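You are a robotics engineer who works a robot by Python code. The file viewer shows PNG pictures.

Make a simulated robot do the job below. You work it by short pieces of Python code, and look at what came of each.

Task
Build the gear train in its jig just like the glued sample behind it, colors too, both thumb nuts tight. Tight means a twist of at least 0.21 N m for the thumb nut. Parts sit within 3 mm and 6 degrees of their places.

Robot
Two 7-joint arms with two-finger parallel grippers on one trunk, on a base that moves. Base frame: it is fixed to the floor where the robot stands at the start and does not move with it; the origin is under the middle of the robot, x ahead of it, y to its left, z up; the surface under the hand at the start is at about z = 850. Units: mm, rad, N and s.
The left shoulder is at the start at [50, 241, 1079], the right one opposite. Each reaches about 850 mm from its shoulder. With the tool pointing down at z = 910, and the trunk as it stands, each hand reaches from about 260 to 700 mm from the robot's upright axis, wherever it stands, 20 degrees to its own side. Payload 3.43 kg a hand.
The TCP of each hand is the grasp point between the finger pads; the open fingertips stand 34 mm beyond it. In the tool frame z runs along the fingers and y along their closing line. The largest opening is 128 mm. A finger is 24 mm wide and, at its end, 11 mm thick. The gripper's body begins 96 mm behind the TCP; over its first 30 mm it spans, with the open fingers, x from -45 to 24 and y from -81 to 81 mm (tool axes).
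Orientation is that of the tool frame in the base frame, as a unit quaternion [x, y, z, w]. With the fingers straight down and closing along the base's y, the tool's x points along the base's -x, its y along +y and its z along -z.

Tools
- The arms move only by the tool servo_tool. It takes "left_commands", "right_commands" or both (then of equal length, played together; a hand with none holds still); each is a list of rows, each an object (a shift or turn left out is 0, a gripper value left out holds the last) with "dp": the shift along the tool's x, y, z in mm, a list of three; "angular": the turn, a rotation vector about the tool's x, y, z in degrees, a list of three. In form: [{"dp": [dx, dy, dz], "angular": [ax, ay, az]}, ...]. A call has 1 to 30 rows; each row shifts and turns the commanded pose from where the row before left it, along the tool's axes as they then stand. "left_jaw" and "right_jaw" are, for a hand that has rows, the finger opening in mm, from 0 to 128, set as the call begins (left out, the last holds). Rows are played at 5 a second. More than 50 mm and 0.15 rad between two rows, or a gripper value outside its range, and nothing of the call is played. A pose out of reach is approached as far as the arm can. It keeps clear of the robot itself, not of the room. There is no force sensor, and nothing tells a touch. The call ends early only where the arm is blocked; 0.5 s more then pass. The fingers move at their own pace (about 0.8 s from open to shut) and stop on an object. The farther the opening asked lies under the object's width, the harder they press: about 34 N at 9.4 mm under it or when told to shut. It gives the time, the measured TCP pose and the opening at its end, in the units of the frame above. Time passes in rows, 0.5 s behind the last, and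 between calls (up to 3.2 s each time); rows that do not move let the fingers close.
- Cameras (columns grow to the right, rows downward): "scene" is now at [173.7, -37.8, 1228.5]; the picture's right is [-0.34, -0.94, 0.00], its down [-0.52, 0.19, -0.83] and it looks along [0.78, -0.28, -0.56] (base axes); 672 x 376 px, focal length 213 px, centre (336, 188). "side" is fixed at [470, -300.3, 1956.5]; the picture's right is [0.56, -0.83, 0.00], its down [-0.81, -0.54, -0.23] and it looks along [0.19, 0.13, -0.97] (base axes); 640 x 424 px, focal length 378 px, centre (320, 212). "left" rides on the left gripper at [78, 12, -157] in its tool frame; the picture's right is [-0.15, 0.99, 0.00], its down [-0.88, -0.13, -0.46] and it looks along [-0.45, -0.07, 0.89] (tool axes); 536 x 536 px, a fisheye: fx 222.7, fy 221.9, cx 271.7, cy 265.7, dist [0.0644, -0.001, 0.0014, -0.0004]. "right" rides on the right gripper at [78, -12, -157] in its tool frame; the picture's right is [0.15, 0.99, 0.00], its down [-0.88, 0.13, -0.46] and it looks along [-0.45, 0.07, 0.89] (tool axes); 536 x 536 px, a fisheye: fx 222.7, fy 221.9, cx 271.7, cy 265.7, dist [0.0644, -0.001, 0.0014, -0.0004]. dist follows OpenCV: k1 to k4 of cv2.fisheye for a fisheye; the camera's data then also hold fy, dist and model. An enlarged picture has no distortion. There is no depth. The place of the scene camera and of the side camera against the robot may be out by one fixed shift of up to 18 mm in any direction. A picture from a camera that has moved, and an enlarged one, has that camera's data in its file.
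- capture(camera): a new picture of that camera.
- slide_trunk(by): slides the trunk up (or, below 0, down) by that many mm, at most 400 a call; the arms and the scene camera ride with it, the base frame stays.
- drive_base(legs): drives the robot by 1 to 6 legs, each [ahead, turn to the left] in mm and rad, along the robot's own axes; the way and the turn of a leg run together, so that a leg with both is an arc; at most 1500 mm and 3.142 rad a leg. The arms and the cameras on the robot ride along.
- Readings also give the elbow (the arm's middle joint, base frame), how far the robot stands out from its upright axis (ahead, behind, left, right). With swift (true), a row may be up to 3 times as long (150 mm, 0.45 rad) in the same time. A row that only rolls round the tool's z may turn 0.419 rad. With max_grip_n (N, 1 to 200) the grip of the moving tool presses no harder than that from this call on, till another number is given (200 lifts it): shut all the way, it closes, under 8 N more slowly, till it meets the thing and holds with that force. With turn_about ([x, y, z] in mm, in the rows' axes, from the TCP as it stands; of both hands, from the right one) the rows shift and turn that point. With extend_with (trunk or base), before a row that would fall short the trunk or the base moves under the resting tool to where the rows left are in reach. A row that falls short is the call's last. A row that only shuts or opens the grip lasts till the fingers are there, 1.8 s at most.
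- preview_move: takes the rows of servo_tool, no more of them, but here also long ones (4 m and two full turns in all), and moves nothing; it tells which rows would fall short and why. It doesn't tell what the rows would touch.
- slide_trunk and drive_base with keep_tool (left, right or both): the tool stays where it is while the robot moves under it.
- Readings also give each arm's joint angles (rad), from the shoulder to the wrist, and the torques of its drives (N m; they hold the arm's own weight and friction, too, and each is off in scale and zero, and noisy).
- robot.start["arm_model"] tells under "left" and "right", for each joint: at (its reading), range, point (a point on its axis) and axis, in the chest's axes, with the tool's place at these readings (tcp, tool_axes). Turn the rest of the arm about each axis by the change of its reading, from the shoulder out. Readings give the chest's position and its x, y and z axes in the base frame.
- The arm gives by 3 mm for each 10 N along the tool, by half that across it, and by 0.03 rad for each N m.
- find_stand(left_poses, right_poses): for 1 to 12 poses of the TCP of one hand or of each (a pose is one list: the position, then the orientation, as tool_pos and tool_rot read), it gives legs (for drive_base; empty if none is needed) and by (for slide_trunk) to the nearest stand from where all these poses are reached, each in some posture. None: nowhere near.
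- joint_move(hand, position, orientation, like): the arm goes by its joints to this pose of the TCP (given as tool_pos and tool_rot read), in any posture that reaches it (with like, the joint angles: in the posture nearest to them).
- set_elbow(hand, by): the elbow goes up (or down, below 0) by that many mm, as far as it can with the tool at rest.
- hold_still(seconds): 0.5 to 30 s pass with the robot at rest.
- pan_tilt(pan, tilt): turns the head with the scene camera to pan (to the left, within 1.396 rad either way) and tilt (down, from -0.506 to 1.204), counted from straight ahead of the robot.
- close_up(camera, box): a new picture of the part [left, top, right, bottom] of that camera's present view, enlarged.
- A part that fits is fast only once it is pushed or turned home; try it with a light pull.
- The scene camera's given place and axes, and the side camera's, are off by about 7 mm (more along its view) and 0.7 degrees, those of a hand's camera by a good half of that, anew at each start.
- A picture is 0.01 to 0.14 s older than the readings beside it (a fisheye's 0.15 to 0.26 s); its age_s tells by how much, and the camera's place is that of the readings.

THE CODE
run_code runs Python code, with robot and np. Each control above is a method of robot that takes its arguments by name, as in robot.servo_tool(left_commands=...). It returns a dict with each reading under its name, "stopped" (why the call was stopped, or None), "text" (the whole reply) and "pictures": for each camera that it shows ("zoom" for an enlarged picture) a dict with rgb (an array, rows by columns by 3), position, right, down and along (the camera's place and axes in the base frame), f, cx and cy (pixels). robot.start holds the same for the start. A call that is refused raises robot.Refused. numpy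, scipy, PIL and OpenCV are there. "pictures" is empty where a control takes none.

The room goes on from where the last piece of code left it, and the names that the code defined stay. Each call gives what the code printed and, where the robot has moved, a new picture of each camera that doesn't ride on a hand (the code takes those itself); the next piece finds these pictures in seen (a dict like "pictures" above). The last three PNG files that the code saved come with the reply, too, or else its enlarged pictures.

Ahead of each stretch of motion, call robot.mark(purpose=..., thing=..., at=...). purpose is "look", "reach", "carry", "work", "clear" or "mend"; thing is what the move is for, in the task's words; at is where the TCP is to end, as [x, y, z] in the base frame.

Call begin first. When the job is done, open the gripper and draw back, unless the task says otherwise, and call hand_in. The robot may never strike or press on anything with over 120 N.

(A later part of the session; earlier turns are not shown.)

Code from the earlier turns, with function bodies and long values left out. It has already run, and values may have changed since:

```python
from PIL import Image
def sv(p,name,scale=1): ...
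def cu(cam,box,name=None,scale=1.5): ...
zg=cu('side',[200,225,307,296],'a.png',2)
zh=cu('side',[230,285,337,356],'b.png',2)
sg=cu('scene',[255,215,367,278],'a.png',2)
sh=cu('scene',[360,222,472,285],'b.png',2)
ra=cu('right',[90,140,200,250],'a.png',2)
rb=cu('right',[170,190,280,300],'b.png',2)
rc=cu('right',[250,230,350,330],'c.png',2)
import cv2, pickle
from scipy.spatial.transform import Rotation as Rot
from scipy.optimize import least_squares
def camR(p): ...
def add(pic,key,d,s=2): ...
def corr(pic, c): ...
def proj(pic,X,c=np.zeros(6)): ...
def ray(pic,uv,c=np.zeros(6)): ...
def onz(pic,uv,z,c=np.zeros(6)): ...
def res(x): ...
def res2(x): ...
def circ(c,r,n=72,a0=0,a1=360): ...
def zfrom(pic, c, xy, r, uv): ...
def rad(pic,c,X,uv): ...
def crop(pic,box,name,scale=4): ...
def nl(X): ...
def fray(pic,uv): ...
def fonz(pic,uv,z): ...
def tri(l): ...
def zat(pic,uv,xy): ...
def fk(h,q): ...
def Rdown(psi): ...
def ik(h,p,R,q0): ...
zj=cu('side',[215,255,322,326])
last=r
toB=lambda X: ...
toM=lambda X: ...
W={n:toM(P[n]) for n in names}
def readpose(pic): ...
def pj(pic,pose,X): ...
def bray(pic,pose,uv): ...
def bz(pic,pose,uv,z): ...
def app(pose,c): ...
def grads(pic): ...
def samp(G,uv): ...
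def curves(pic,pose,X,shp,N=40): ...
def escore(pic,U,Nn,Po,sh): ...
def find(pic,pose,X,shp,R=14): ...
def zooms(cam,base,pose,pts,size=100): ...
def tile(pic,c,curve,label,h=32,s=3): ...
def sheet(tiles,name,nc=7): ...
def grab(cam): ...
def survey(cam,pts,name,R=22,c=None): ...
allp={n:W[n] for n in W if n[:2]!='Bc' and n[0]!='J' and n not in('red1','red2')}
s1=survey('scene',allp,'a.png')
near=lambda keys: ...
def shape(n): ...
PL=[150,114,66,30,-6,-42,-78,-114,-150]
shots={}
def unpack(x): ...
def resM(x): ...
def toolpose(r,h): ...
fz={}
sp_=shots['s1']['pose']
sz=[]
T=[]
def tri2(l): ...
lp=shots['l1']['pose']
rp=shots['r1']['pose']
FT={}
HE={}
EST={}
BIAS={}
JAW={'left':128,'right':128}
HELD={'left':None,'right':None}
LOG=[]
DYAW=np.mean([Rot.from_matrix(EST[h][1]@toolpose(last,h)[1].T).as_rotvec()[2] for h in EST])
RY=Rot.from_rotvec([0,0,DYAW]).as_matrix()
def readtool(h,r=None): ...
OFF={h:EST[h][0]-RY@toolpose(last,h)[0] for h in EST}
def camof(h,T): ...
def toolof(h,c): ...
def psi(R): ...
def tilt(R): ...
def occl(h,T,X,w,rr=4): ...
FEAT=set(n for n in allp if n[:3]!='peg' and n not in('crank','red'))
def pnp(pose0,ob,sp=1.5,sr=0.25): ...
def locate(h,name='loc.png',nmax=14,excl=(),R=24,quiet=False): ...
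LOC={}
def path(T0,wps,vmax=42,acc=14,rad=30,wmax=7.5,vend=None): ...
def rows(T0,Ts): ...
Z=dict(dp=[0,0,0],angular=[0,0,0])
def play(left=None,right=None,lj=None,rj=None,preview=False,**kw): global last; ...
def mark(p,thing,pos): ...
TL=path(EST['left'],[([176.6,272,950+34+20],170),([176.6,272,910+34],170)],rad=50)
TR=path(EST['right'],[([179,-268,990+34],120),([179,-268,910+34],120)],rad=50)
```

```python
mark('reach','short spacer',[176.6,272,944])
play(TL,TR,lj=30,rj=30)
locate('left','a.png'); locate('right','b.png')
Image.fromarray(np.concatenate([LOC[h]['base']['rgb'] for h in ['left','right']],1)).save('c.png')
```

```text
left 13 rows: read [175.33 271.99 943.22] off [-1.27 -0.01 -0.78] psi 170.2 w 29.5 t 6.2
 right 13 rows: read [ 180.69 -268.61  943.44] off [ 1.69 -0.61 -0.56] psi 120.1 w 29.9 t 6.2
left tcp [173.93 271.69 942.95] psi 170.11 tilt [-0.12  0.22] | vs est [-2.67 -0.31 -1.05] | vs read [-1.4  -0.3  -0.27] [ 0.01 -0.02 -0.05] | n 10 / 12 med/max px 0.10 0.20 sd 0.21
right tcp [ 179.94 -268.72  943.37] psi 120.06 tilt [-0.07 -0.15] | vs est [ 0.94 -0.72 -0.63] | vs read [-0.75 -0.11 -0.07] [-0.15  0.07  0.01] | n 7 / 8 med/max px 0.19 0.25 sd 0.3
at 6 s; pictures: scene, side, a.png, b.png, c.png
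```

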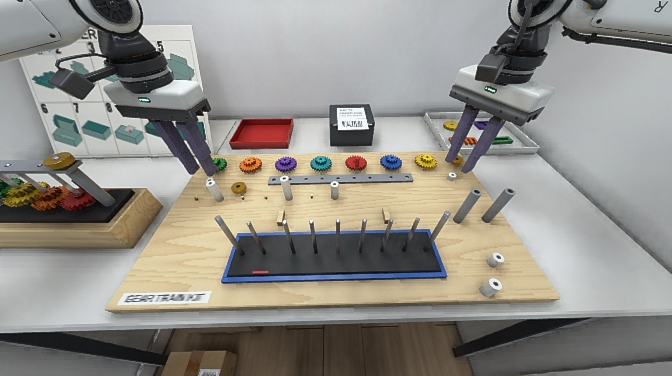

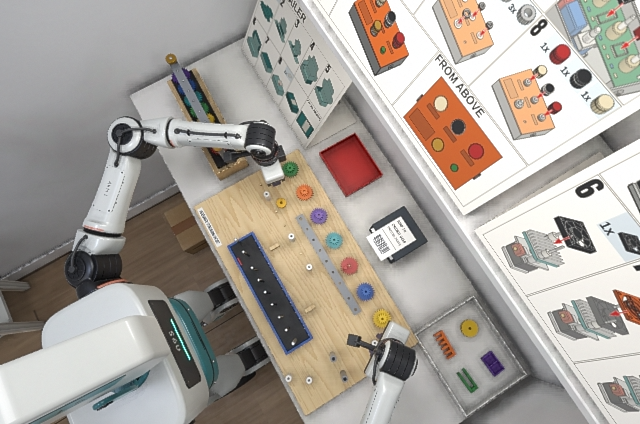

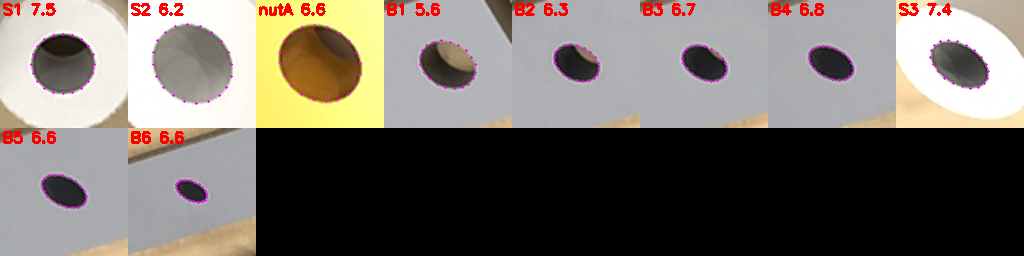

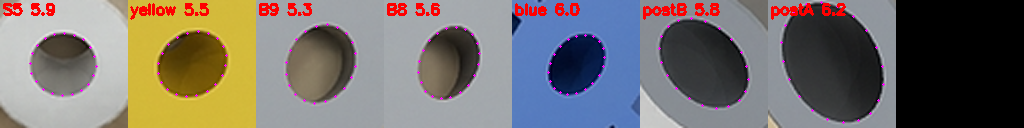

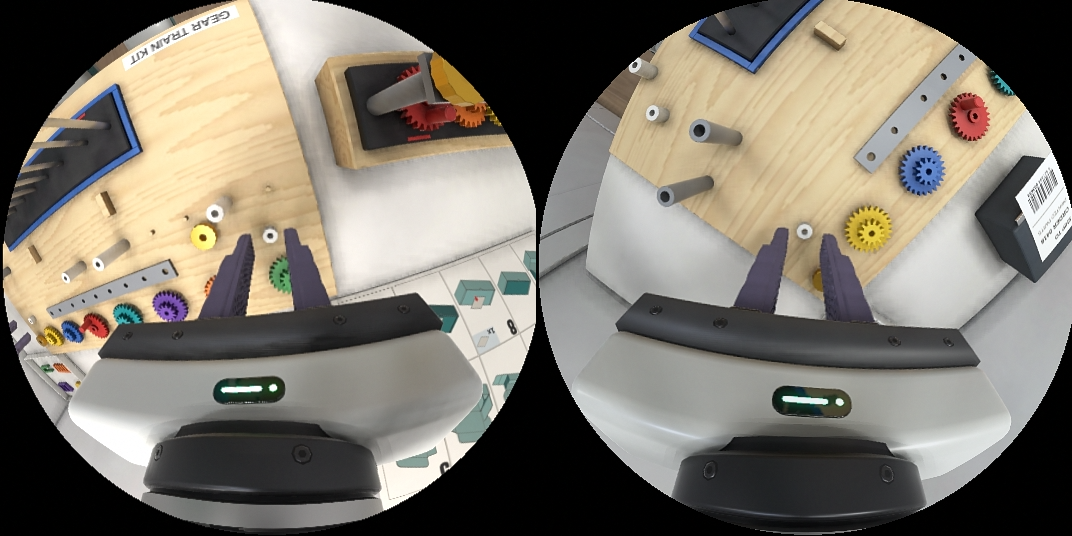

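```python
def go(h,wps,jaw=None,**kw):
    pk={k:kw.pop(k) for k in list(kw) if k in('vmax','acc','rad','wmax')}
    play(**{h:path(EST[h],wps,**pk),h[0]+'j':jaw},**kw)
def grip(h,jaw,**kw):
    play(**{h:[EST[h]],h[0]+'j':jaw},**kw)
def seeheld(h,n,ztool,guess=(0,0),R=22,name='held.png',shp=None):
    """top hole of the held part in the tool frame, at a known tool z"""
    base=LOC[h]['base']; cam=HE[h]; X=np.array([guess[0],guess[1],ztool]); u=pj(base,cam,X)
    z=cu(h,[int(u[0]-45),int(u[1]-45),int(u[0]+45),int(u[1]+45)])
    u,sc,cv=find(z,cam,X,shp or shape(n),R); X=bz(z,cam,u,ztool); u,sc,cv=find(z,cam,X,shp or shape(n),1); X=bz(z,cam,u,ztool)
    im=cv2.resize(z['rgb'],None,fx=1.5,fy=1.5,interpolation=cv2.INTER_CUBIC)
    for p in cv[::2]: cv2.circle(im,tuple(int(v) for v in p*1.5),1,(255,0,255),-1)
    H=HELD[h]
    if H:
        for r_,z0,z1 in H['cyl']:
            for dz in(z0,z1):
                for p in pj(z,cam,circ(X+[0,0,dz],r_,37)): cv2.circle(im,tuple(int(v) for v in p*1.5),1,(0,255,0),-1)
    Image.fromarray(im).save(name); LOC[h]['heldpic']=z
    print(' held',n,X,'score %.1f'%sc); return X
HT=dict(S1=12,S5=12,S6=21,S7=30,S4=39,S2=48,S3=57,postA=80,postB=80)
def take(h,n,cyl,Hh):
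    """after the fingers have shut: where the part sits in the hand"""
    FEAT.discard(n); T=EST[h]; HELD[h]=dict(n=n,top=(W[n]-T[0])@T[1],cyl=cyl,H=Hh)
    T=locate(h); g=(W[n]-T[0])@T[1]; print(' expected',g)
    HELD[h]['top']=seeheld(h,n,g[2],(g[0],0)); HELD[h]['axis']=T[1].T@np.array([0,0,-1.])
mark('reach','short spacer',[176.6,272,908])
go('left',[([*W['S1'][:2],908],None)],vmax=20,acc=10)
grip('left',0)
take('left','S1',[(8,0,12)],12)
```

```text
left 4 rows: read [178.89 273.13 909.72] off [2.29 1.13 1.72] psi 170.2 w 29.5 t 7.4
 left 1 rows: read [178.89 273.13 909.72] off [2.29 1.13 1.72] psi 170.2 w 15.1 t 8.2
left tcp [178.14 273.01 909.51] psi 170.09 tilt [-0.06 -0.21] | vs est [1.54 1.01 1.51] | vs read [-0.75 -0.12 -0.21] [ 0.03 -0.02 -0.07] | n 8 / 9 med/max px 0.10 0.37 sd 0.23
 expected [ 1.34 -1.15 27.61]
 held S1 [ 1.24 -0.03 27.61] score 4.4
at 8 s; pictures: scene, side, loc.png, held.png
```

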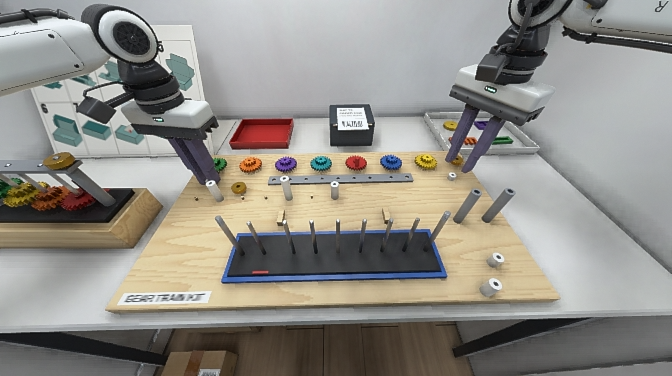

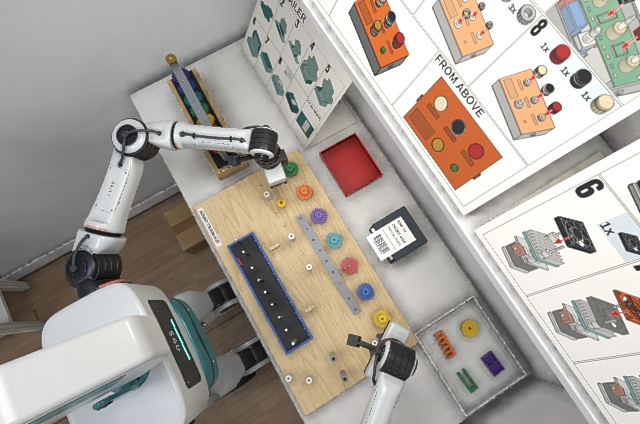

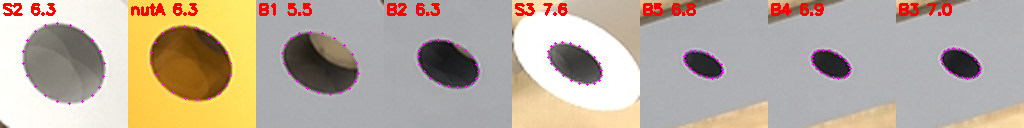

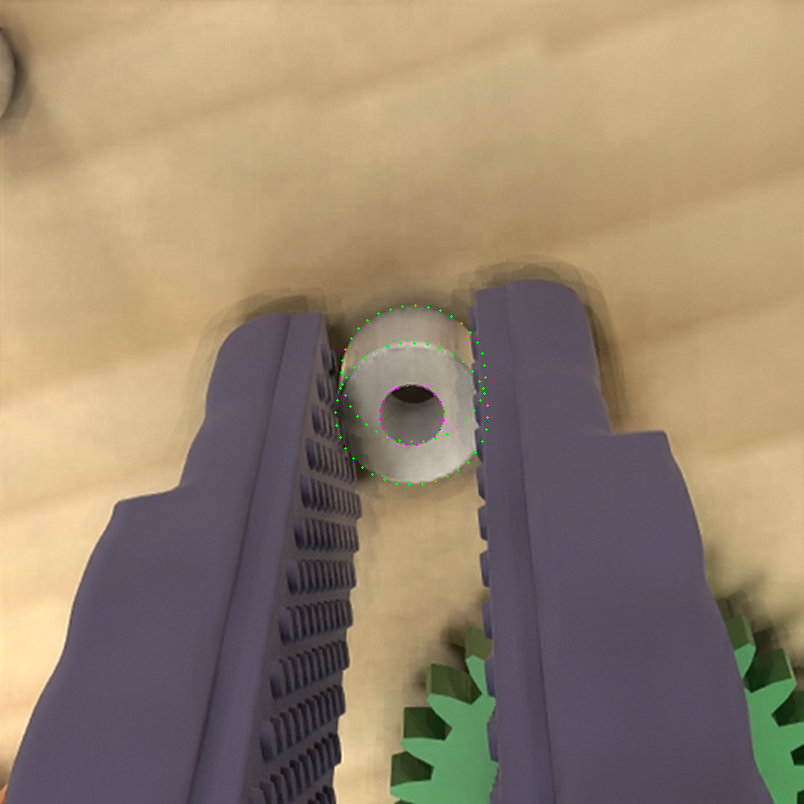

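```python
def bottom(h): H=HELD[h]; return H['top']+H['axis']*H['H']
def tcpfor(h,X,ps): return np.asarray(X,float)-Rdown(ps)@bottom(h)
def carry(h,pin,ps,zc=1005,gap=4,lift=None):
    p=EST[h][0]; X=W[pin]+[0,0,gap]; e=tcpfor(h,X,ps); zt=zc+bottom(h)[2]
    d=(e-p)*[1,1,0]; L=np.linalg.norm(d); z1=lift+bottom(h)[2] if lift else zt
    mark('carry',HELD[h].get('label','spacer'),e)
    go(h,[([p[0],p[1],z1],None),([e[0],e[1],max(zt,e[2]+28)],ps),(e,ps,14)],rad=[35,18])
def check(h,pin,quiet=False):
    T=locate(h); H=HELD[h]; top=seeheld(h,H['n'],H['top'][2],H['top'][:2],R=8); 
    if np.linalg.norm(top-H['top'])>0.25: print(' MOVED in hand',top-H['top'])
    H['top']=top; b=T[0]+T[1]@bottom(h); e=W[pin]-b; print(' bottom',b,'pin minus bottom',e,'part tilt',np.degrees((T[1]@H['axis'])[:2])); return e
def sceneview(X,name='sv.png',extra=None):
    base=grab('scene'); pose=app(readpose(base),shots['s1']['c']); u=pj(base,pose,X)
    z=cu('scene',[int(u[0]-56),int(u[1]-31),int(u[0]+56),int(u[1]+32)],name,1.5); return z,pose
carry('left','P1',120,lift=965)
e=check('left','P1'); sceneview(W['P1']);
```

```text
left 14 rows: read [   0.53  111.47 1011.92] off [-0.07 -1.46 -1.69] psi 120.0 w 15.1 t 11.4
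left tcp [  -0.67  111.93 1014.95] psi 120.15 tilt [ 0.1  -0.35] | vs est [-1.27 -1.    1.33] | vs read [-1.2   0.46  3.03] [-0.17  0.08  0.18] | n 9 / 10 med/max px 0.13 0.28 sd 0.24
 held S1 [ 1.19  0.26 27.61] score 1.2
 MOVED in hand [-0.05  0.29  0.  ]
 bottom [ -0.93 112.86 975.33] pin minus bottom [ 0.93  1.14 -5.33] part tilt [ 0.3  -0.26]
at 11 s; pictures: scene, side, loc.png, held.png, sv.png
```

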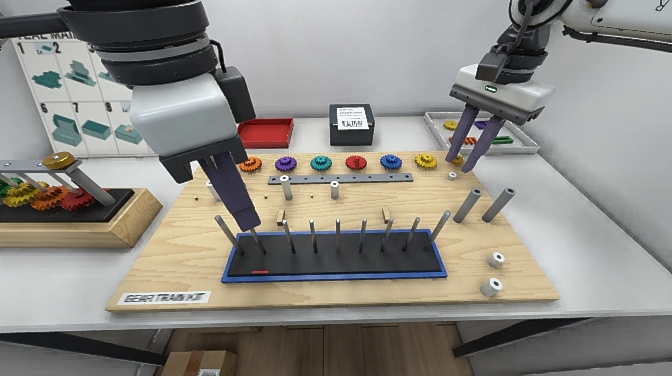

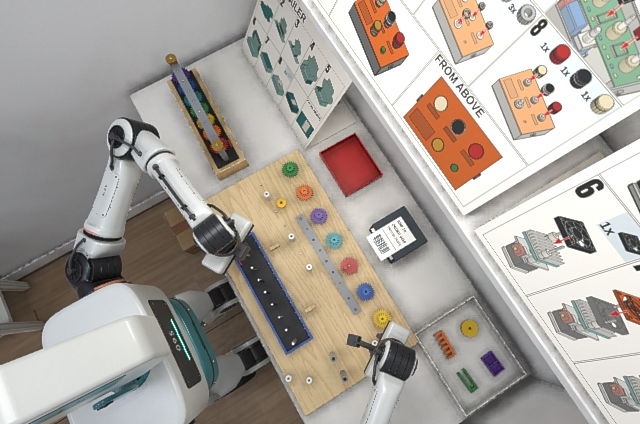

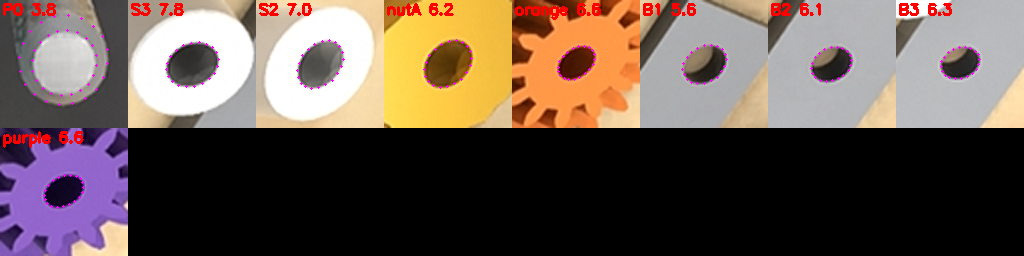

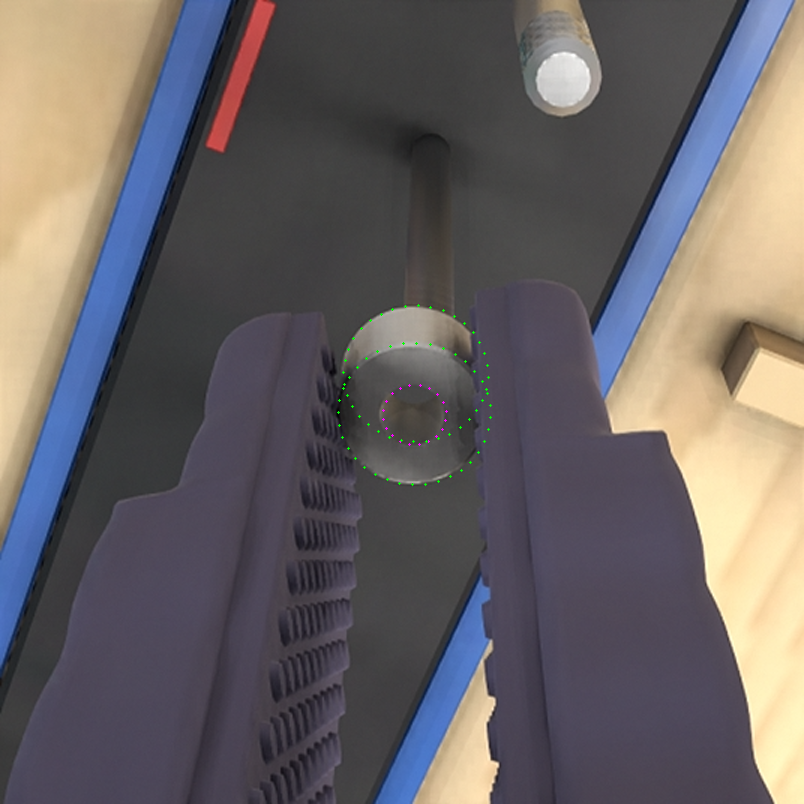

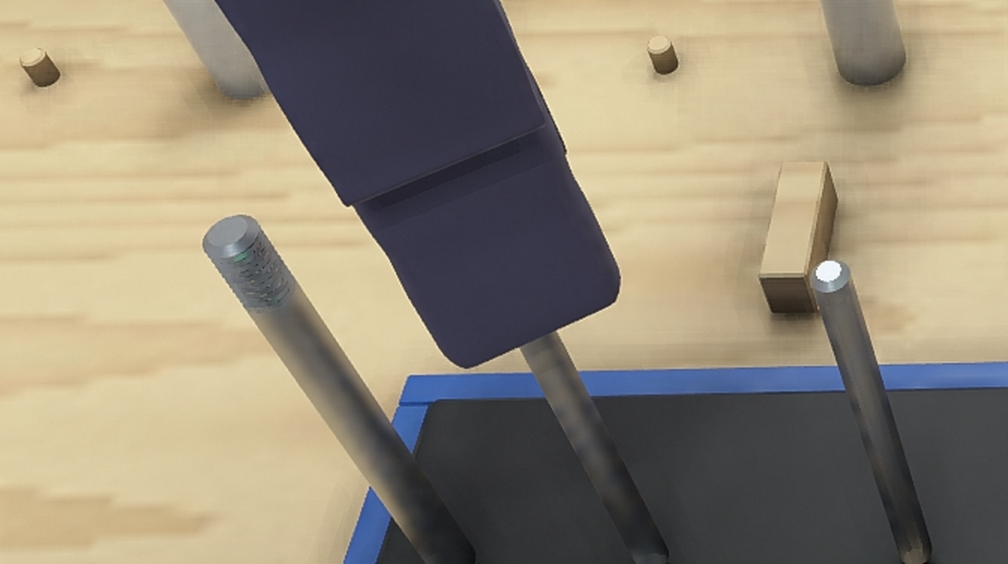

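```python
HELD['left']['top']=np.array([1.24,-0.03,27.61])
h='left'; Lc=LOC[h]
cr=app(readpose(Lc['base']),shots['l1']['c']); print('tool from camera reading',toolof(h,cr)[0],'pnp',Lc['T'][0])
def overlay(z,pose,items,name,s=1.5,gamma=0.6):
    im=cv2.resize((255*(z['rgb']/255.)**gamma).astype(np.uint8),None,fx=s,fy=s,interpolation=cv2.INTER_CUBIC)
    for X,col in items:
        for p in pj(z,pose,X): cv2.circle(im,(int(p[0]*s*4),int(p[1]*s*4)),3,col,-1,cv2.LINE_AA,2)
    Image.fromarray(im).save(name)
def pinlines(i,cam,z0=882):
    X=W['P%d'%i]; r=3.85 if i in(0,8) else 3; d=(X-cam[0])*[1,1,0]; d/=np.linalg.norm(d); t=np.array([-d[1],d[0],0])
    return np.concatenate([np.linspace([X[0],X[1],z0],X-[0,0,1.2],25)+t*r*s for s in(-1,1)]+[circ([X[0],X[1],z0],r,13)])
overlay(Lc['heldpic'],Lc['cam'],[(pinlines(1,Lc['cam']),(0,255,0)),(pinlines(0,Lc['cam']),(0,255,0))],'a.png',2)
print(fk('left',np.array(last['left_joint angles']))[0]@np.array(last['chest axes'])+last['chest position'],last['left_tool_pos'],last['chest position'])
```

```text
tool from camera reading [  -1.7   116.18 1011.36] pnp [  -0.67  111.93 1014.95]
[ 469.89  -70.15 1012.57] [470.9, -69.0, 1011.2] [101.8, -24.1, 1079.6]
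at 11 s; pictures: a.png
```

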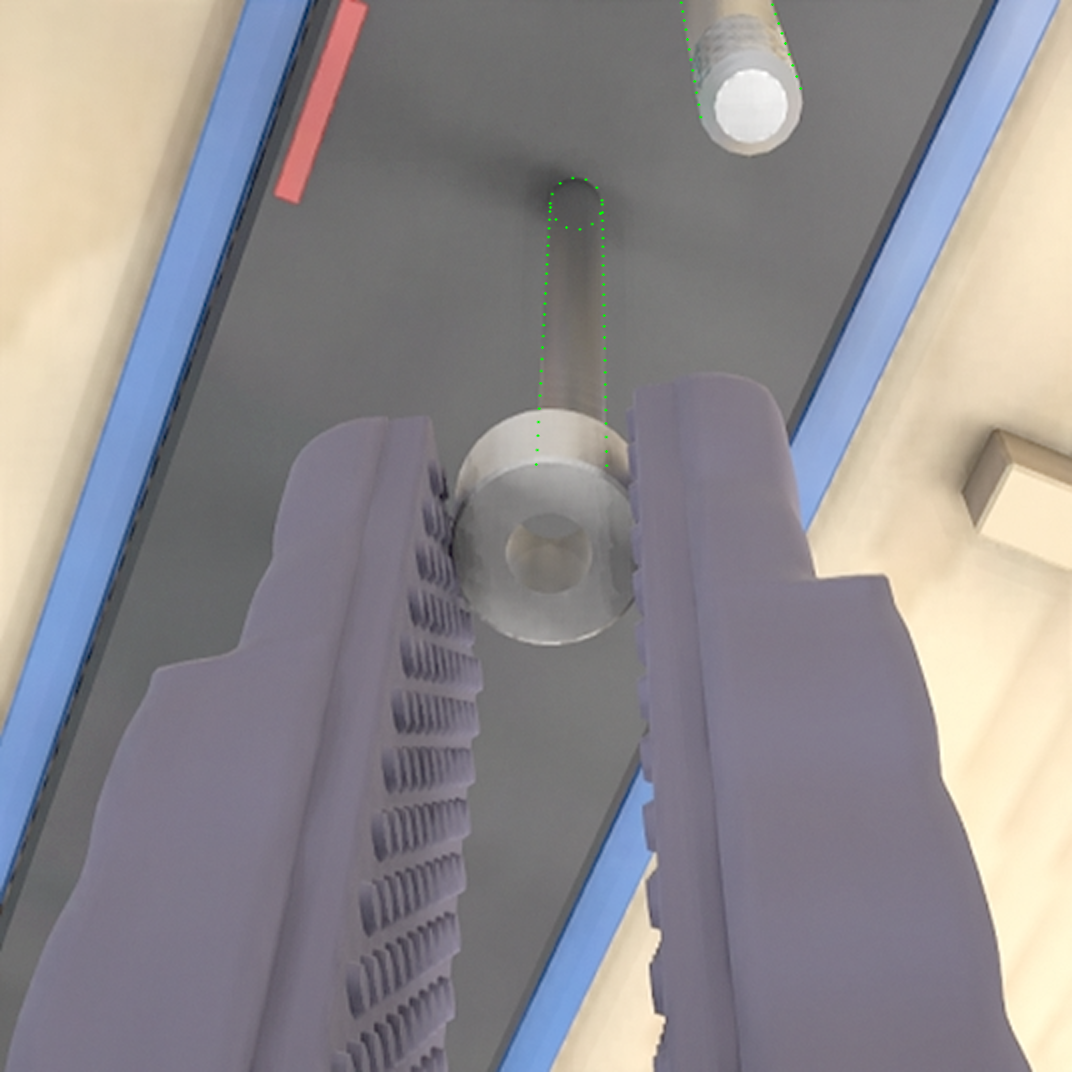

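```python
def locscene(pts=None):
    base=grab('scene'); c0=app(readpose(base),shots['s1']['c']); ob={}
    for z,grp in zooms('scene',base,c0,{n:W[n] for n in (pts or FEAT)}):
        for n in grp:
            u,sc,cv=find(z,c0,W[n],shape(n),12)
            if sc>2.5: ob[n]=(z,u)
    c1,e,sd_=pnp(c0,ob); ob={n:ob[n] for n in ob if e[n]<1}; c1,e,sd_=pnp(c0,ob)
    print(' scene pose',c1[0],c1[0]-shots['s1']['pose'][0],len(ob),'med px %.2f'%np.median(list(e.values())),sd_[:3]); return c1
spn=locscene()
z,_=sceneview(W['P1']+[0,0,10],'b.png'); zz=z
T=Lc['T']; w=15.1
overlay(z,spn,[(T[0]+np.array([[sx,sy*(w/2+0.85+dy),34] for sx in(-11.6,11.6) for sy in(-1,1) for dy in (0,)])@T[1].T,(255,0,0))],'b.png',2)
hb=Lc['base']; sv(hb,'c.png',1.5)
```

```text
scene pose [-166.18   -1.1  1205.58] [-0.08 -0.01  0.16] 31 med px 0.09 [0.07 0.07 0.04]
at 11 s; pictures: b.png, c.png
```

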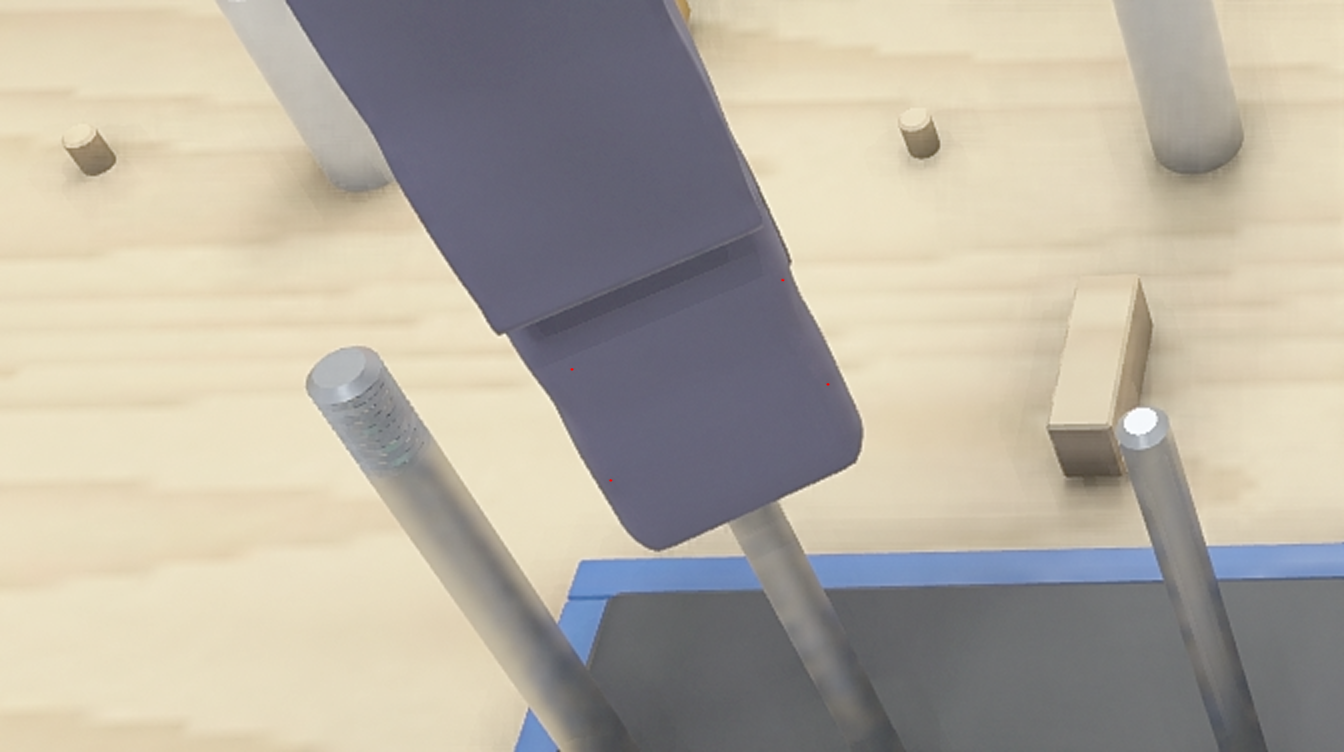

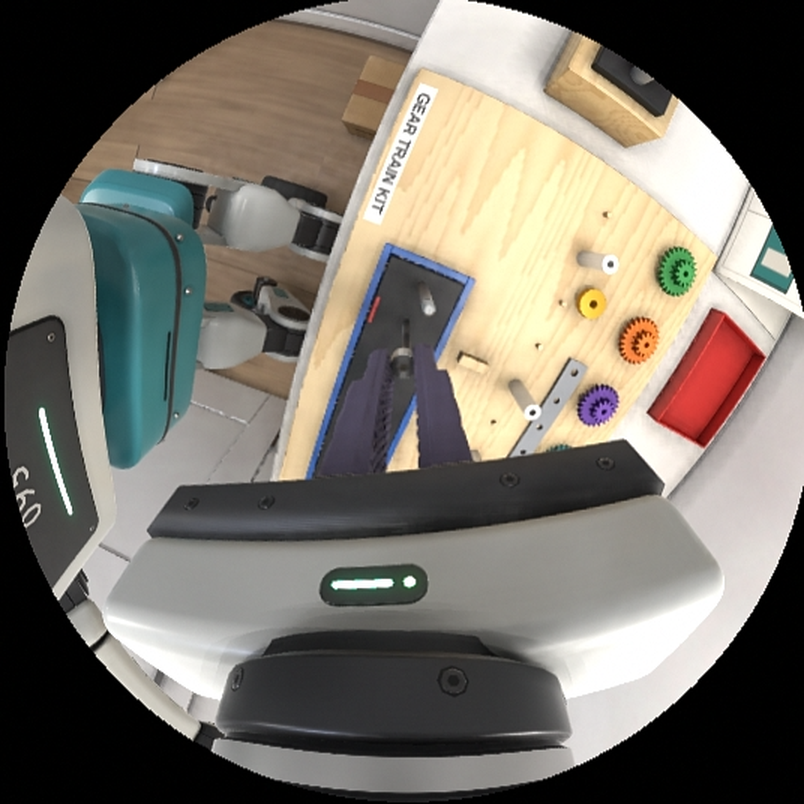

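```python
for dz in (0,-3):
    cam=(Lc['cam'][0]+[0,0,dz],Lc['cam'][1]); X,e=tri2([(Lc['heldpic'],cam,(79,334)),(zz,spn,(249.5,167))]); print(dz,X,e,(X-Lc['T'][0]-[0,0,dz])@Lc['T'][1])
def edge(pic,pose,X,d,R=4):
    """sub-pixel edge near the projections of X (N,3), line direction d"""
    u=pj(pic,pose,X); t=pj(pic,pose,X+d*0.1)-u; t/=np.linalg.norm(t,axis=1)[:,None]; n=np.stack([t[:,1],-t[:,0]],1)
    H,Wd=pic['rgb'].shape[:2]; ok=(u[:,0]>R+5)&(u[:,0]<Wd-R-5)&(u[:,1]>R+5)&(u[:,1]<H-R-5)
    s=np.arange(-R,R+.01,.25); gx,gy=grads(pic); m=0
    for a in(-2,0,2):
        uv=u[:,None]+s[None,:,None]*n[:,None]+a*t[:,None]; m=m+samp(gx,uv)*n[:,None,0,None]+samp(gy,uv)*n[:,None,1,None]
    m=np.sqrt((m**2).mean(-1))/3; k=m.argmax(1); ok&=(k>1)&(k<len(s)-2)&(m.max(1)>5); k=np.clip(k,2,len(s)-3); i=np.arange(len(k))
    a,b,c=m[i,k-2],m[i,k],m[i,k+2]; off=s[k]+0.25*(a-c)/(a-2*b+c-1e-9)
    return u+off[:,None]*n,n,ok
# measure lines in the sharp side and head pictures
pics=[(zg,'side'),(zh,'side'),(zj,'side'),(sg,'scene0'),(sh,'scene0'),(ra,'right0'),(rb,'right0'),(rc,'right0')]+[(z,k) for k in('s1','l1','r1') for z in {id(o[1]):o[1] for o in shots[k]['ob'] if o[0][0]=='P'}.values()]
for lab,ax,v0,z0 in [('frame far',0,42.3,876),('frame near',0,-42.3,876),('plate far',0,36,882),('plate near',0,-36,882),('frame left',1,172.3,876),('frame right',1,-172.3,876),('plate left',1,166,882),('plate right',1,-166,882)]:
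    out=[]
    for z,k in pics:
        pose=shots[k]['pose']; zz_=z0
        if (pose[0][ax]-v0)*np.sign(v0)>0:
            if 'plate' in lab: continue
            zz_=870
        t=np.linspace(-1,1,60)*(160 if ax==0 else 32); X=np.zeros((60,3)); X[:,ax]=v0; X[:,1-ax]=t; X[:,2]=zz_; d=np.eye(3)[1-ax]
        u,n,ok=edge(z,pose,X,d,6)
        if ok.sum()>5: v=np.array([bz(z,pose,q,zz_)[ax] for q in u[ok]]); out.append('%s %.2f(%.2f)%s'%(k,np.median(v),np.median(abs(v-np.median(v))),'b' if zz_==870 else ''))
    print(lab,out)
```

```text
0 [ -26.88  109.55 1023.48] 0.04431350945769175 [ 11.05 -23.87  -8.57]
-3 [ -26.56  110.28 1022.53] 0.4527457494025057 [ 11.52 -23.23 -10.62]
frame far ['side 42.47(0.03)b', 'side 42.43(0.04)b', 'side 42.47(0.04)b', 'scene0 43.67(0.03)', 'scene0 43.65(0.01)', 'right0 43.19(0.04)', 'right0 43.19(0.07)', 's1 43.36(0.04)', 's1 43.36(0.02)', 's1 43.32(0.02)', 'l1 43.02(0.03)', 'l1 42.85(0.05)', 'l1 42.82(0.03)', 'r1 42.99(0.03)', 'r1 43.03(0.04)']
frame near ['side -43.01(0.03)', 'side -43.03(0.03)', 'side -43.01(0.03)', 'right0 -40.24(0.07)b', 'right0 -40.61(0.40)b', 'l1 -41.76(0.09)b', 'r1 -41.54(0.08)b']
plate far ['scene0 38.44(0.01)', 'scene0 38.40(0.03)', 'right0 34.15(0.04)', 'right0 34.18(0.03)', 'l1 34.53(0.01)', 'l1 34.51(0.02)', 'l1 34.48(0.02)', 'r1 34.60(0.01)', 'r1 34.52(0.02)']
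plate near ['side -35.54(0.03)', 'side -35.57(0.03)', 'side -35.54(0.04)']
frame left ['side 172.97(0.04)', 'scene0 173.24(0.03)', 'right0 173.57(0.03)', 'l1 172.86(0.02)', 'r1 174.00(0.05)']
frame right ['side -172.43(0.12)', 'scene0 -173.35(0.01)', 'right0 -172.98(0.02)', 'right0 -172.99(0.01)', 'l1 -173.80(0.06)']
plate left ['side 164.93(0.04)', 'scene0 164.40(0.01)', 'right0 163.96(0.02)', 'l1 166.10(0.01)', 'r1 168.45(0.04)']
plate right ['side -165.65(0.02)', 'scene0 -164.15(0.02)', 'right0 -165.09(0.04)', 'right0 -165.15(0.03)', 'l1 -168.41(0.04)']
at 11 s; pictures: none, as the robot has not moved
```

```python
FR={}
rowsA=[];bb=[]
for j,(lab,ax,v0) in enumerate([('far',0,43),('near',0,-43),('left',1,173),('right',1,-173)]):
    for z,k in pics:
        pose=shots[k]['pose']
        if (pose[0][ax]-v0)*np.sign(v0)>0: continue
        t=np.linspace(-1,1,60)*(160 if ax==0 else 36); X=np.zeros((60,3)); X[:,ax]=v0; X[:,1-ax]=t; X[:,2]=876.3
        u,n,ok=edge(z,pose,X,np.eye(3)[1-ax],4)
        if ok.sum()>5:
            v=np.median([bz(z,pose,q,876.3)[ax] for q in u[ok]]); a=np.zeros(5); a[j]=1; a[4]=(v-pose[0][ax])/(pose[0][2]-876.3); rowsA.append(a); bb.append(v)
sol=np.linalg.lstsq(np.array(rowsA),np.array(bb),rcond=None)[0]; print(sol,np.array(rowsA)@sol-bb)
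FZ=876.3+sol[4]; FRL=[(0,sol[0]),(0,sol[1]),(1,sol[2]),(1,sol[3])]
ONPIN={i:[] for i in range(9)}   # (radius, z0, z1) of what sits on each pin
EXTRA=[]
def hidden(cam,X):
    t=np.linspace(0.3,0.995,200)[:,None]; Q=cam[0]+t*(X-cam[0])
    for i in range(9):
        for r_,z0,z1 in ONPIN[i]+[(4,882,W['P%d'%i][2])]:
            if r_==4 and np.hypot(X[0],X[1]-PL[i])<4.5: continue
            if ((np.hypot(Q[:,0],Q[:,1]-PL[i])<r_+1.2)&(Q[:,2]>z0)&(Q[:,2]<z1+0.5)).any(): return True
    for lo,hi in EXTRA:
        if ((Q>lo)&(Q<hi)).all(1).any(): return True
    return False
def linepts(h,T,c0,w):
    tip=T[0]+34*T[1][:,2]; out=[]
    for ax,v in FRL:
        if (c0[0][ax]-v)*np.sign(v)>-1: continue
        for t in (np.arange(-165,166,11.) if ax==0 else np.arange(-30,31,10.)):
            X=np.zeros(3); X[ax]=v; X[1-ax]=t; X[2]=FZ; out.append((X,np.eye(3)[1-ax]))
    out=[(X,d) for X,d in out if np.linalg.norm((X-tip)[:2])<170 and ((X-c0[0])@c0[1])[2]>0.7*np.linalg.norm(X-c0[0]) and not occl(h,T,X,w) and not hidden(c0,X)]
    return out
def pnp(pose0,ob,sp=2.5,sr=0.25,ln=()):
    def f(c):
        p=app(pose0,c); return np.concatenate([(pj(z,p,W[n])-u)/0.3 for n,(z,u) in ob.items()]+[((pj(z,p,X)-u)*n).sum(1)/0.9 for z,X,u,n in ln]+[c[:3]/sp,c[3:]/sr])
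    s=least_squares(f,np.zeros(6),loss='cauchy',f_scale=3); s=least_squares(f,s.x,loss='cauchy',f_scale=1.5)
    e={n:0.3*np.linalg.norm(s.fun[2*i:2*i+2]) for i,n in enumerate(ob)}; pnp.le=0.9*s.fun[2*len(ob):-6]
    return app(pose0,s.x),e,np.sqrt(np.diag(np.linalg.inv(s.jac.T@s.jac)))
def locate(h,name='loc.png',nmax=14,excl=(),R=26,quiet=False):
    base=grab(h); T0=readtool(h); w=last[h+'_width']; Tg=((T0[0]+EST[h][0])/2,T0[1]); c0=camof(h,Tg); tip=T0[0]+34*T0[1][:,2]
    cand=[n for n in FEAT if n not in excl and not occl(h,Tg,W[n],w) and not hidden(c0,W[n]+[0,0,.6]) and ((W[n]-c0[0])@c0[1])[2]>0.62*np.linalg.norm(W[n]-c0[0])]
    cand=sorted(cand,key=lambda n:np.linalg.norm(W[n]-tip))[:nmax]; LP=linepts(h,Tg,c0,w)
    pts={n:W[n] for n in cand}; pts.update({i:X for i,(X,d) in enumerate(LP)})
    zs_=zooms(h,base,c0,pts); ob={}
    def lines(c,R):
        ln=[]
        for z,grp in zs_:
            for d in np.eye(3)[:2]:
                X=np.array([LP[i][0] for i in grp if not isinstance(i,str) and LP[i][1]@d>0.5])
                if len(X):
                    u,n,ok=edge(z,c,X,d,R)
                    if ok.any(): ln.append((z,X[ok],u[ok],n[ok]))
        return ln
    for z,grp in zs_:
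        for n in grp:
            if isinstance(n,str):
                u,sc,cv=find(z,c0,W[n],shape(n),R)
                if sc>2.3: ob[n]=(z,u)
    c1,e,sd_=pnp(c0,ob); c1,e,sd_=pnp(c0,ob,ln=lines(c1,8)); ob={}; TT=[]
    for z,grp in zs_:
        for n in grp:
            if not isinstance(n,str): continue
            u,sc,cv=find(z,c1,W[n],shape(n),3); TT.append(tile(z,u,cv,'%s %.1f'%(n,sc),s=2))
            if sc>2.3 and np.linalg.norm(u-pj(z,c1,W[n]))<2: ob[n]=(z,u)
    c1,e,sd_=pnp(c0,ob,ln=lines(c1,3)); T=toolof(h,c1)
    if name: sheet(TT,name,8)
    if not quiet: print('%s tcp'%h,T[0],'psi %.2f'%psi(T[1]),'tilt',tilt(T[1]),'| vs est',T[0]-EST[h][0],'| vs read',T[0]-T0[0],'| pts',len(ob),'/',len(cand),'px %.2f %.2f'%(np.median(list(e.values())),max(e.values())),'lines',len(pnp.le),'/',len(LP),'px %.2f'%(np.median(abs(pnp.le)) if len(pnp.le) else 0),'sd',sd_[:3].max().round(2))
    LOG.append((h,T,T0,EST[h],len(ob))); LOC[h]=dict(T=T,cam=c1,base=base,zs=zs_,ob=ob)
    EST[h]=T
    return T
def outline(h):
    H=HELD[h]; return shape(H['n'])
def check(h,pin,name='held.png'):
    T=locate(h,name=None); H=HELD[h]; top=seeheld(h,H['n'],H['top'][2],H['top'][:2],R=6,name=name,shp=H.get('shp'))
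    if np.linalg.norm(top-H['top'])>0.2: print(' differs in hand by',top-H['top'])
    b=T[0]+T[1]@bottom(h); e=W[pin]-b; print(' pin minus bottom',e,'part tilt',np.degrees((T[1]@H['axis'])[:2])); return e
HELD['left']['shp']=[(3.35,0,0),(7.9,0,0)]
e=check('left','P1')
```

```text
[  42.46  -42.83  172.68 -172.54    1.11] [ 0.02  0.01 -0.06 -0.05  0.01 -0.01  0.04 -0.07  0.09  0.13 -0.03 -0.08 -0.01  0.01 -0.01  0.08  0.06  0.02 -0.13 -0.02 -0.22  0.04  0.1   0.1  -0.01]
left tcp [  -0.7   111.93 1014.95] psi 120.12 tilt [ 0.1  -0.32] | vs est [-0.03  0.    0.01] | vs read [-1.23  0.46  3.03] | pts 9 / 10 px 0.10 0.21 lines 23 / 23 px 0.06 sd 0.15
 held S1 [ 1.27 -0.02 27.61] score 1.8
 pin minus bottom [ 1.23  1.22 -5.34] part tilt [ 0.31 -0.23]
at 11 s; pictures: held.png
```

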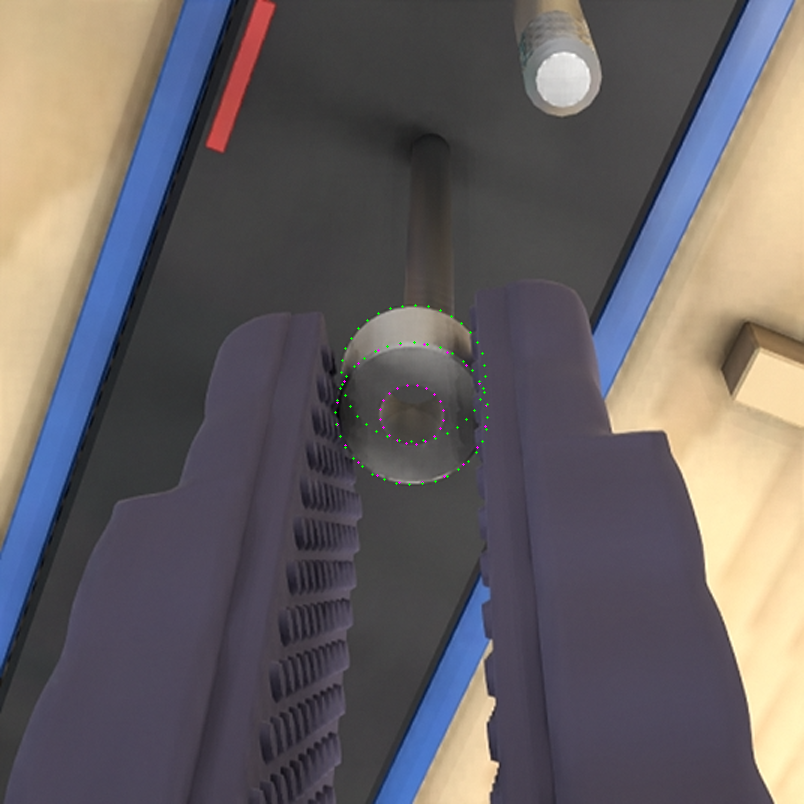

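```python
def over(h,pin,gap,ps=None,**kw):
    ps=psi(EST[h][1]) if ps is None else ps
    go(h,[(tcpfor(h,W[pin]+[0,0,gap],ps),ps)],**dict(dict(vmax=8,acc=5),**kw))
over('left','P1',1.5)
e=check('left','P1')
```

```text
left 2 rows: read [   1.74  113.59 1009.42] off [ 1.13  0.67 -1.69] psi 120.1 w 15.1 t 12.1
left tcp [   0.68  113.32 1009.9 ] psi 120.02 tilt [0.11 0.21] | vs est [ 0.08  0.39 -1.21] | vs read [-1.05 -0.27  0.48] | pts 8 / 9 px 0.08 0.29 lines 24 / 24 px 0.10 sd 0.15
 held S1 [ 1.26 -0.02 27.61] score 1.9
 pin minus bottom [-0.16 -0.54 -0.3 ] part tilt [0.31 0.3 ]
at 12 s; pictures: scene, side, held.png
```

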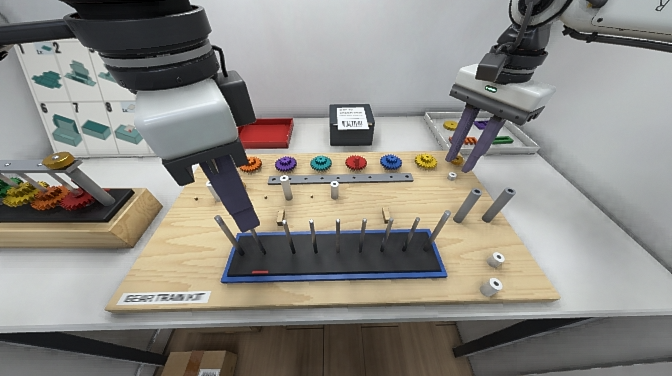

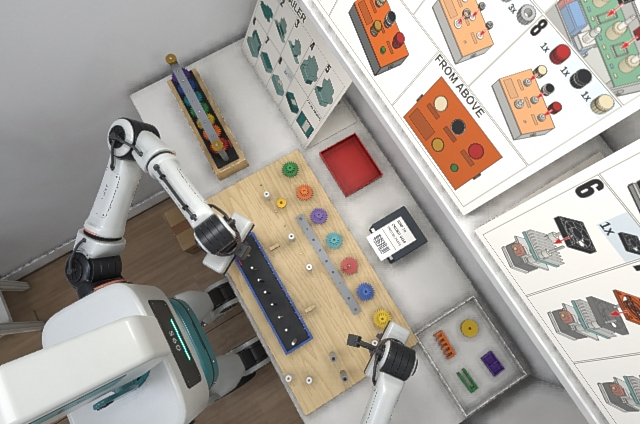

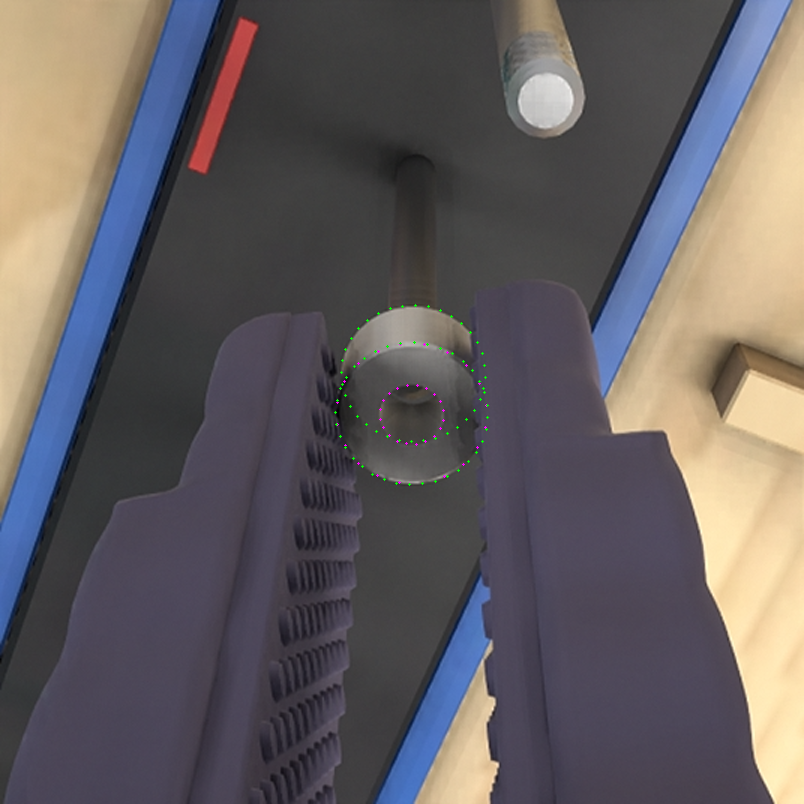

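```python
def lower(h,pin,zb,fix=0.5,dpsi=0,**kw):
    """straight down until the part's bottom is at zb; takes out part of the measured offset, leaves the tilt"""
    T=EST[h]; b=T[0]+T[1]@bottom(h); e=(W[pin]-b)*[fix,fix,0]; dz=zb-b[2]
    kw=dict(dict(vmax=20,acc=7),**kw); T0=(T[0],Rdown(psi(T[1])))
    Ts=path(T0,[(T[0]+[0,0,dz],None)],**kw); N=len(Ts)
    play(**{h:[(t[0]+e*min(1,(k+1)/2),Rot.from_rotvec([0,0,np.radians(dpsi)*min(1,(k+1)/2)]).as_matrix()@T[1]) for k,t in enumerate(Ts)]})
mark('carry','spacer',EST['left'][0]-[0,0,88])
lower('left','P1',960,vmax=6,acc=4)
e=check('left','P1')
```

```text
left 4 rows: read [  1.73 113.14 998.62] off [ 1.12  0.09 -0.99] psi 120.2 w 15.1 t 13.1
left tcp [  1.02 112.83 999.79] psi 120.05 tilt [0.14 0.29] | vs est [ 0.42 -0.22  0.18] | vs read [-0.7  -0.31  1.17] | pts 7 / 8 px 0.10 0.28 lines 23 / 23 px 0.20 sd 0.14
 held S1 [ 1.3  -0.02 27.61] score 2.4
 pin minus bottom [-0.51 -0.11  9.82] part tilt [0.34 0.38]
at 13 s; pictures: scene, side, held.png
```

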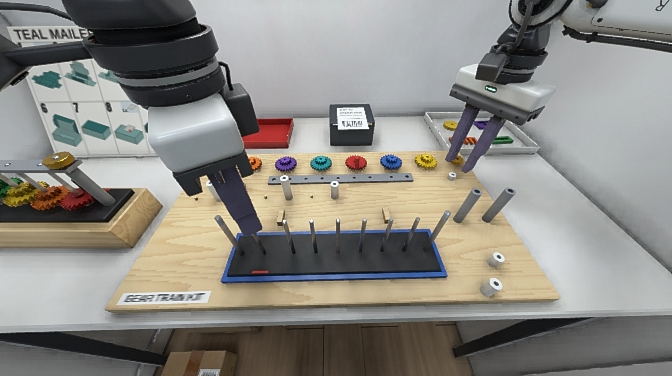

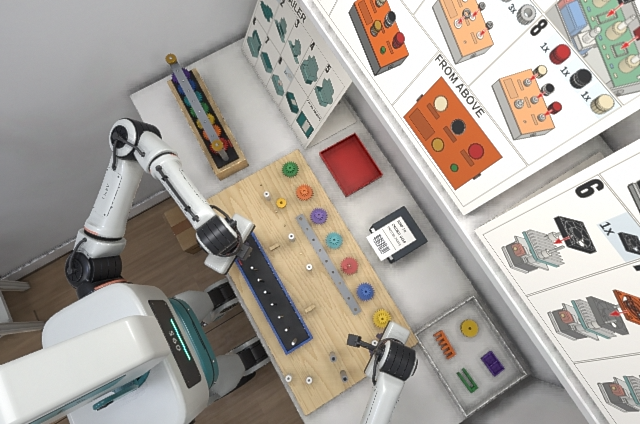

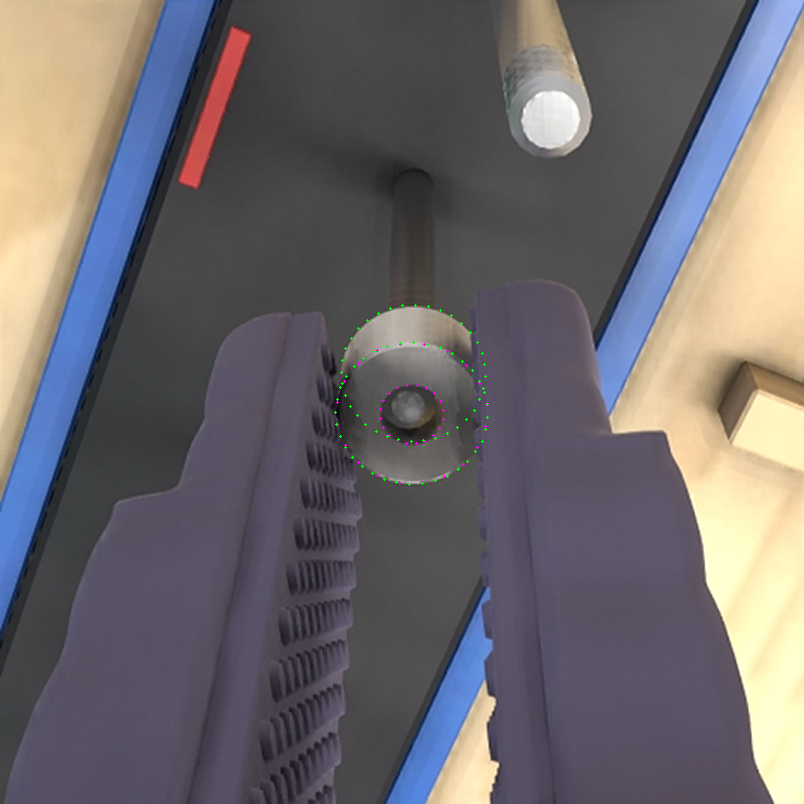

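```python
lower('left','P1',882.0,vmax=22,acc=8)
e=check('left','P1')
```

```text
left 7 rows: read [  2.12 112.55 921.52] off [ 1.35 -0.22 -0.09] psi 120.1 w 15.1 t 14.7
left tcp [  1.33 112.64 925.78] psi 119.99 tilt [0.15 0.26] | vs est [ 0.57 -0.13  4.17] | vs read [-0.79  0.09  4.26] | pts 3 / 5 px 0.09 0.18 lines 17 / 17 px 0.32 sd 0.12
 held S1 [ 1.32 -0.02 27.61] score 2.6
 pin minus bottom [-0.83  0.1  83.83] part tilt [0.35 0.35]
at 15 s; pictures: scene, side, held.png
```

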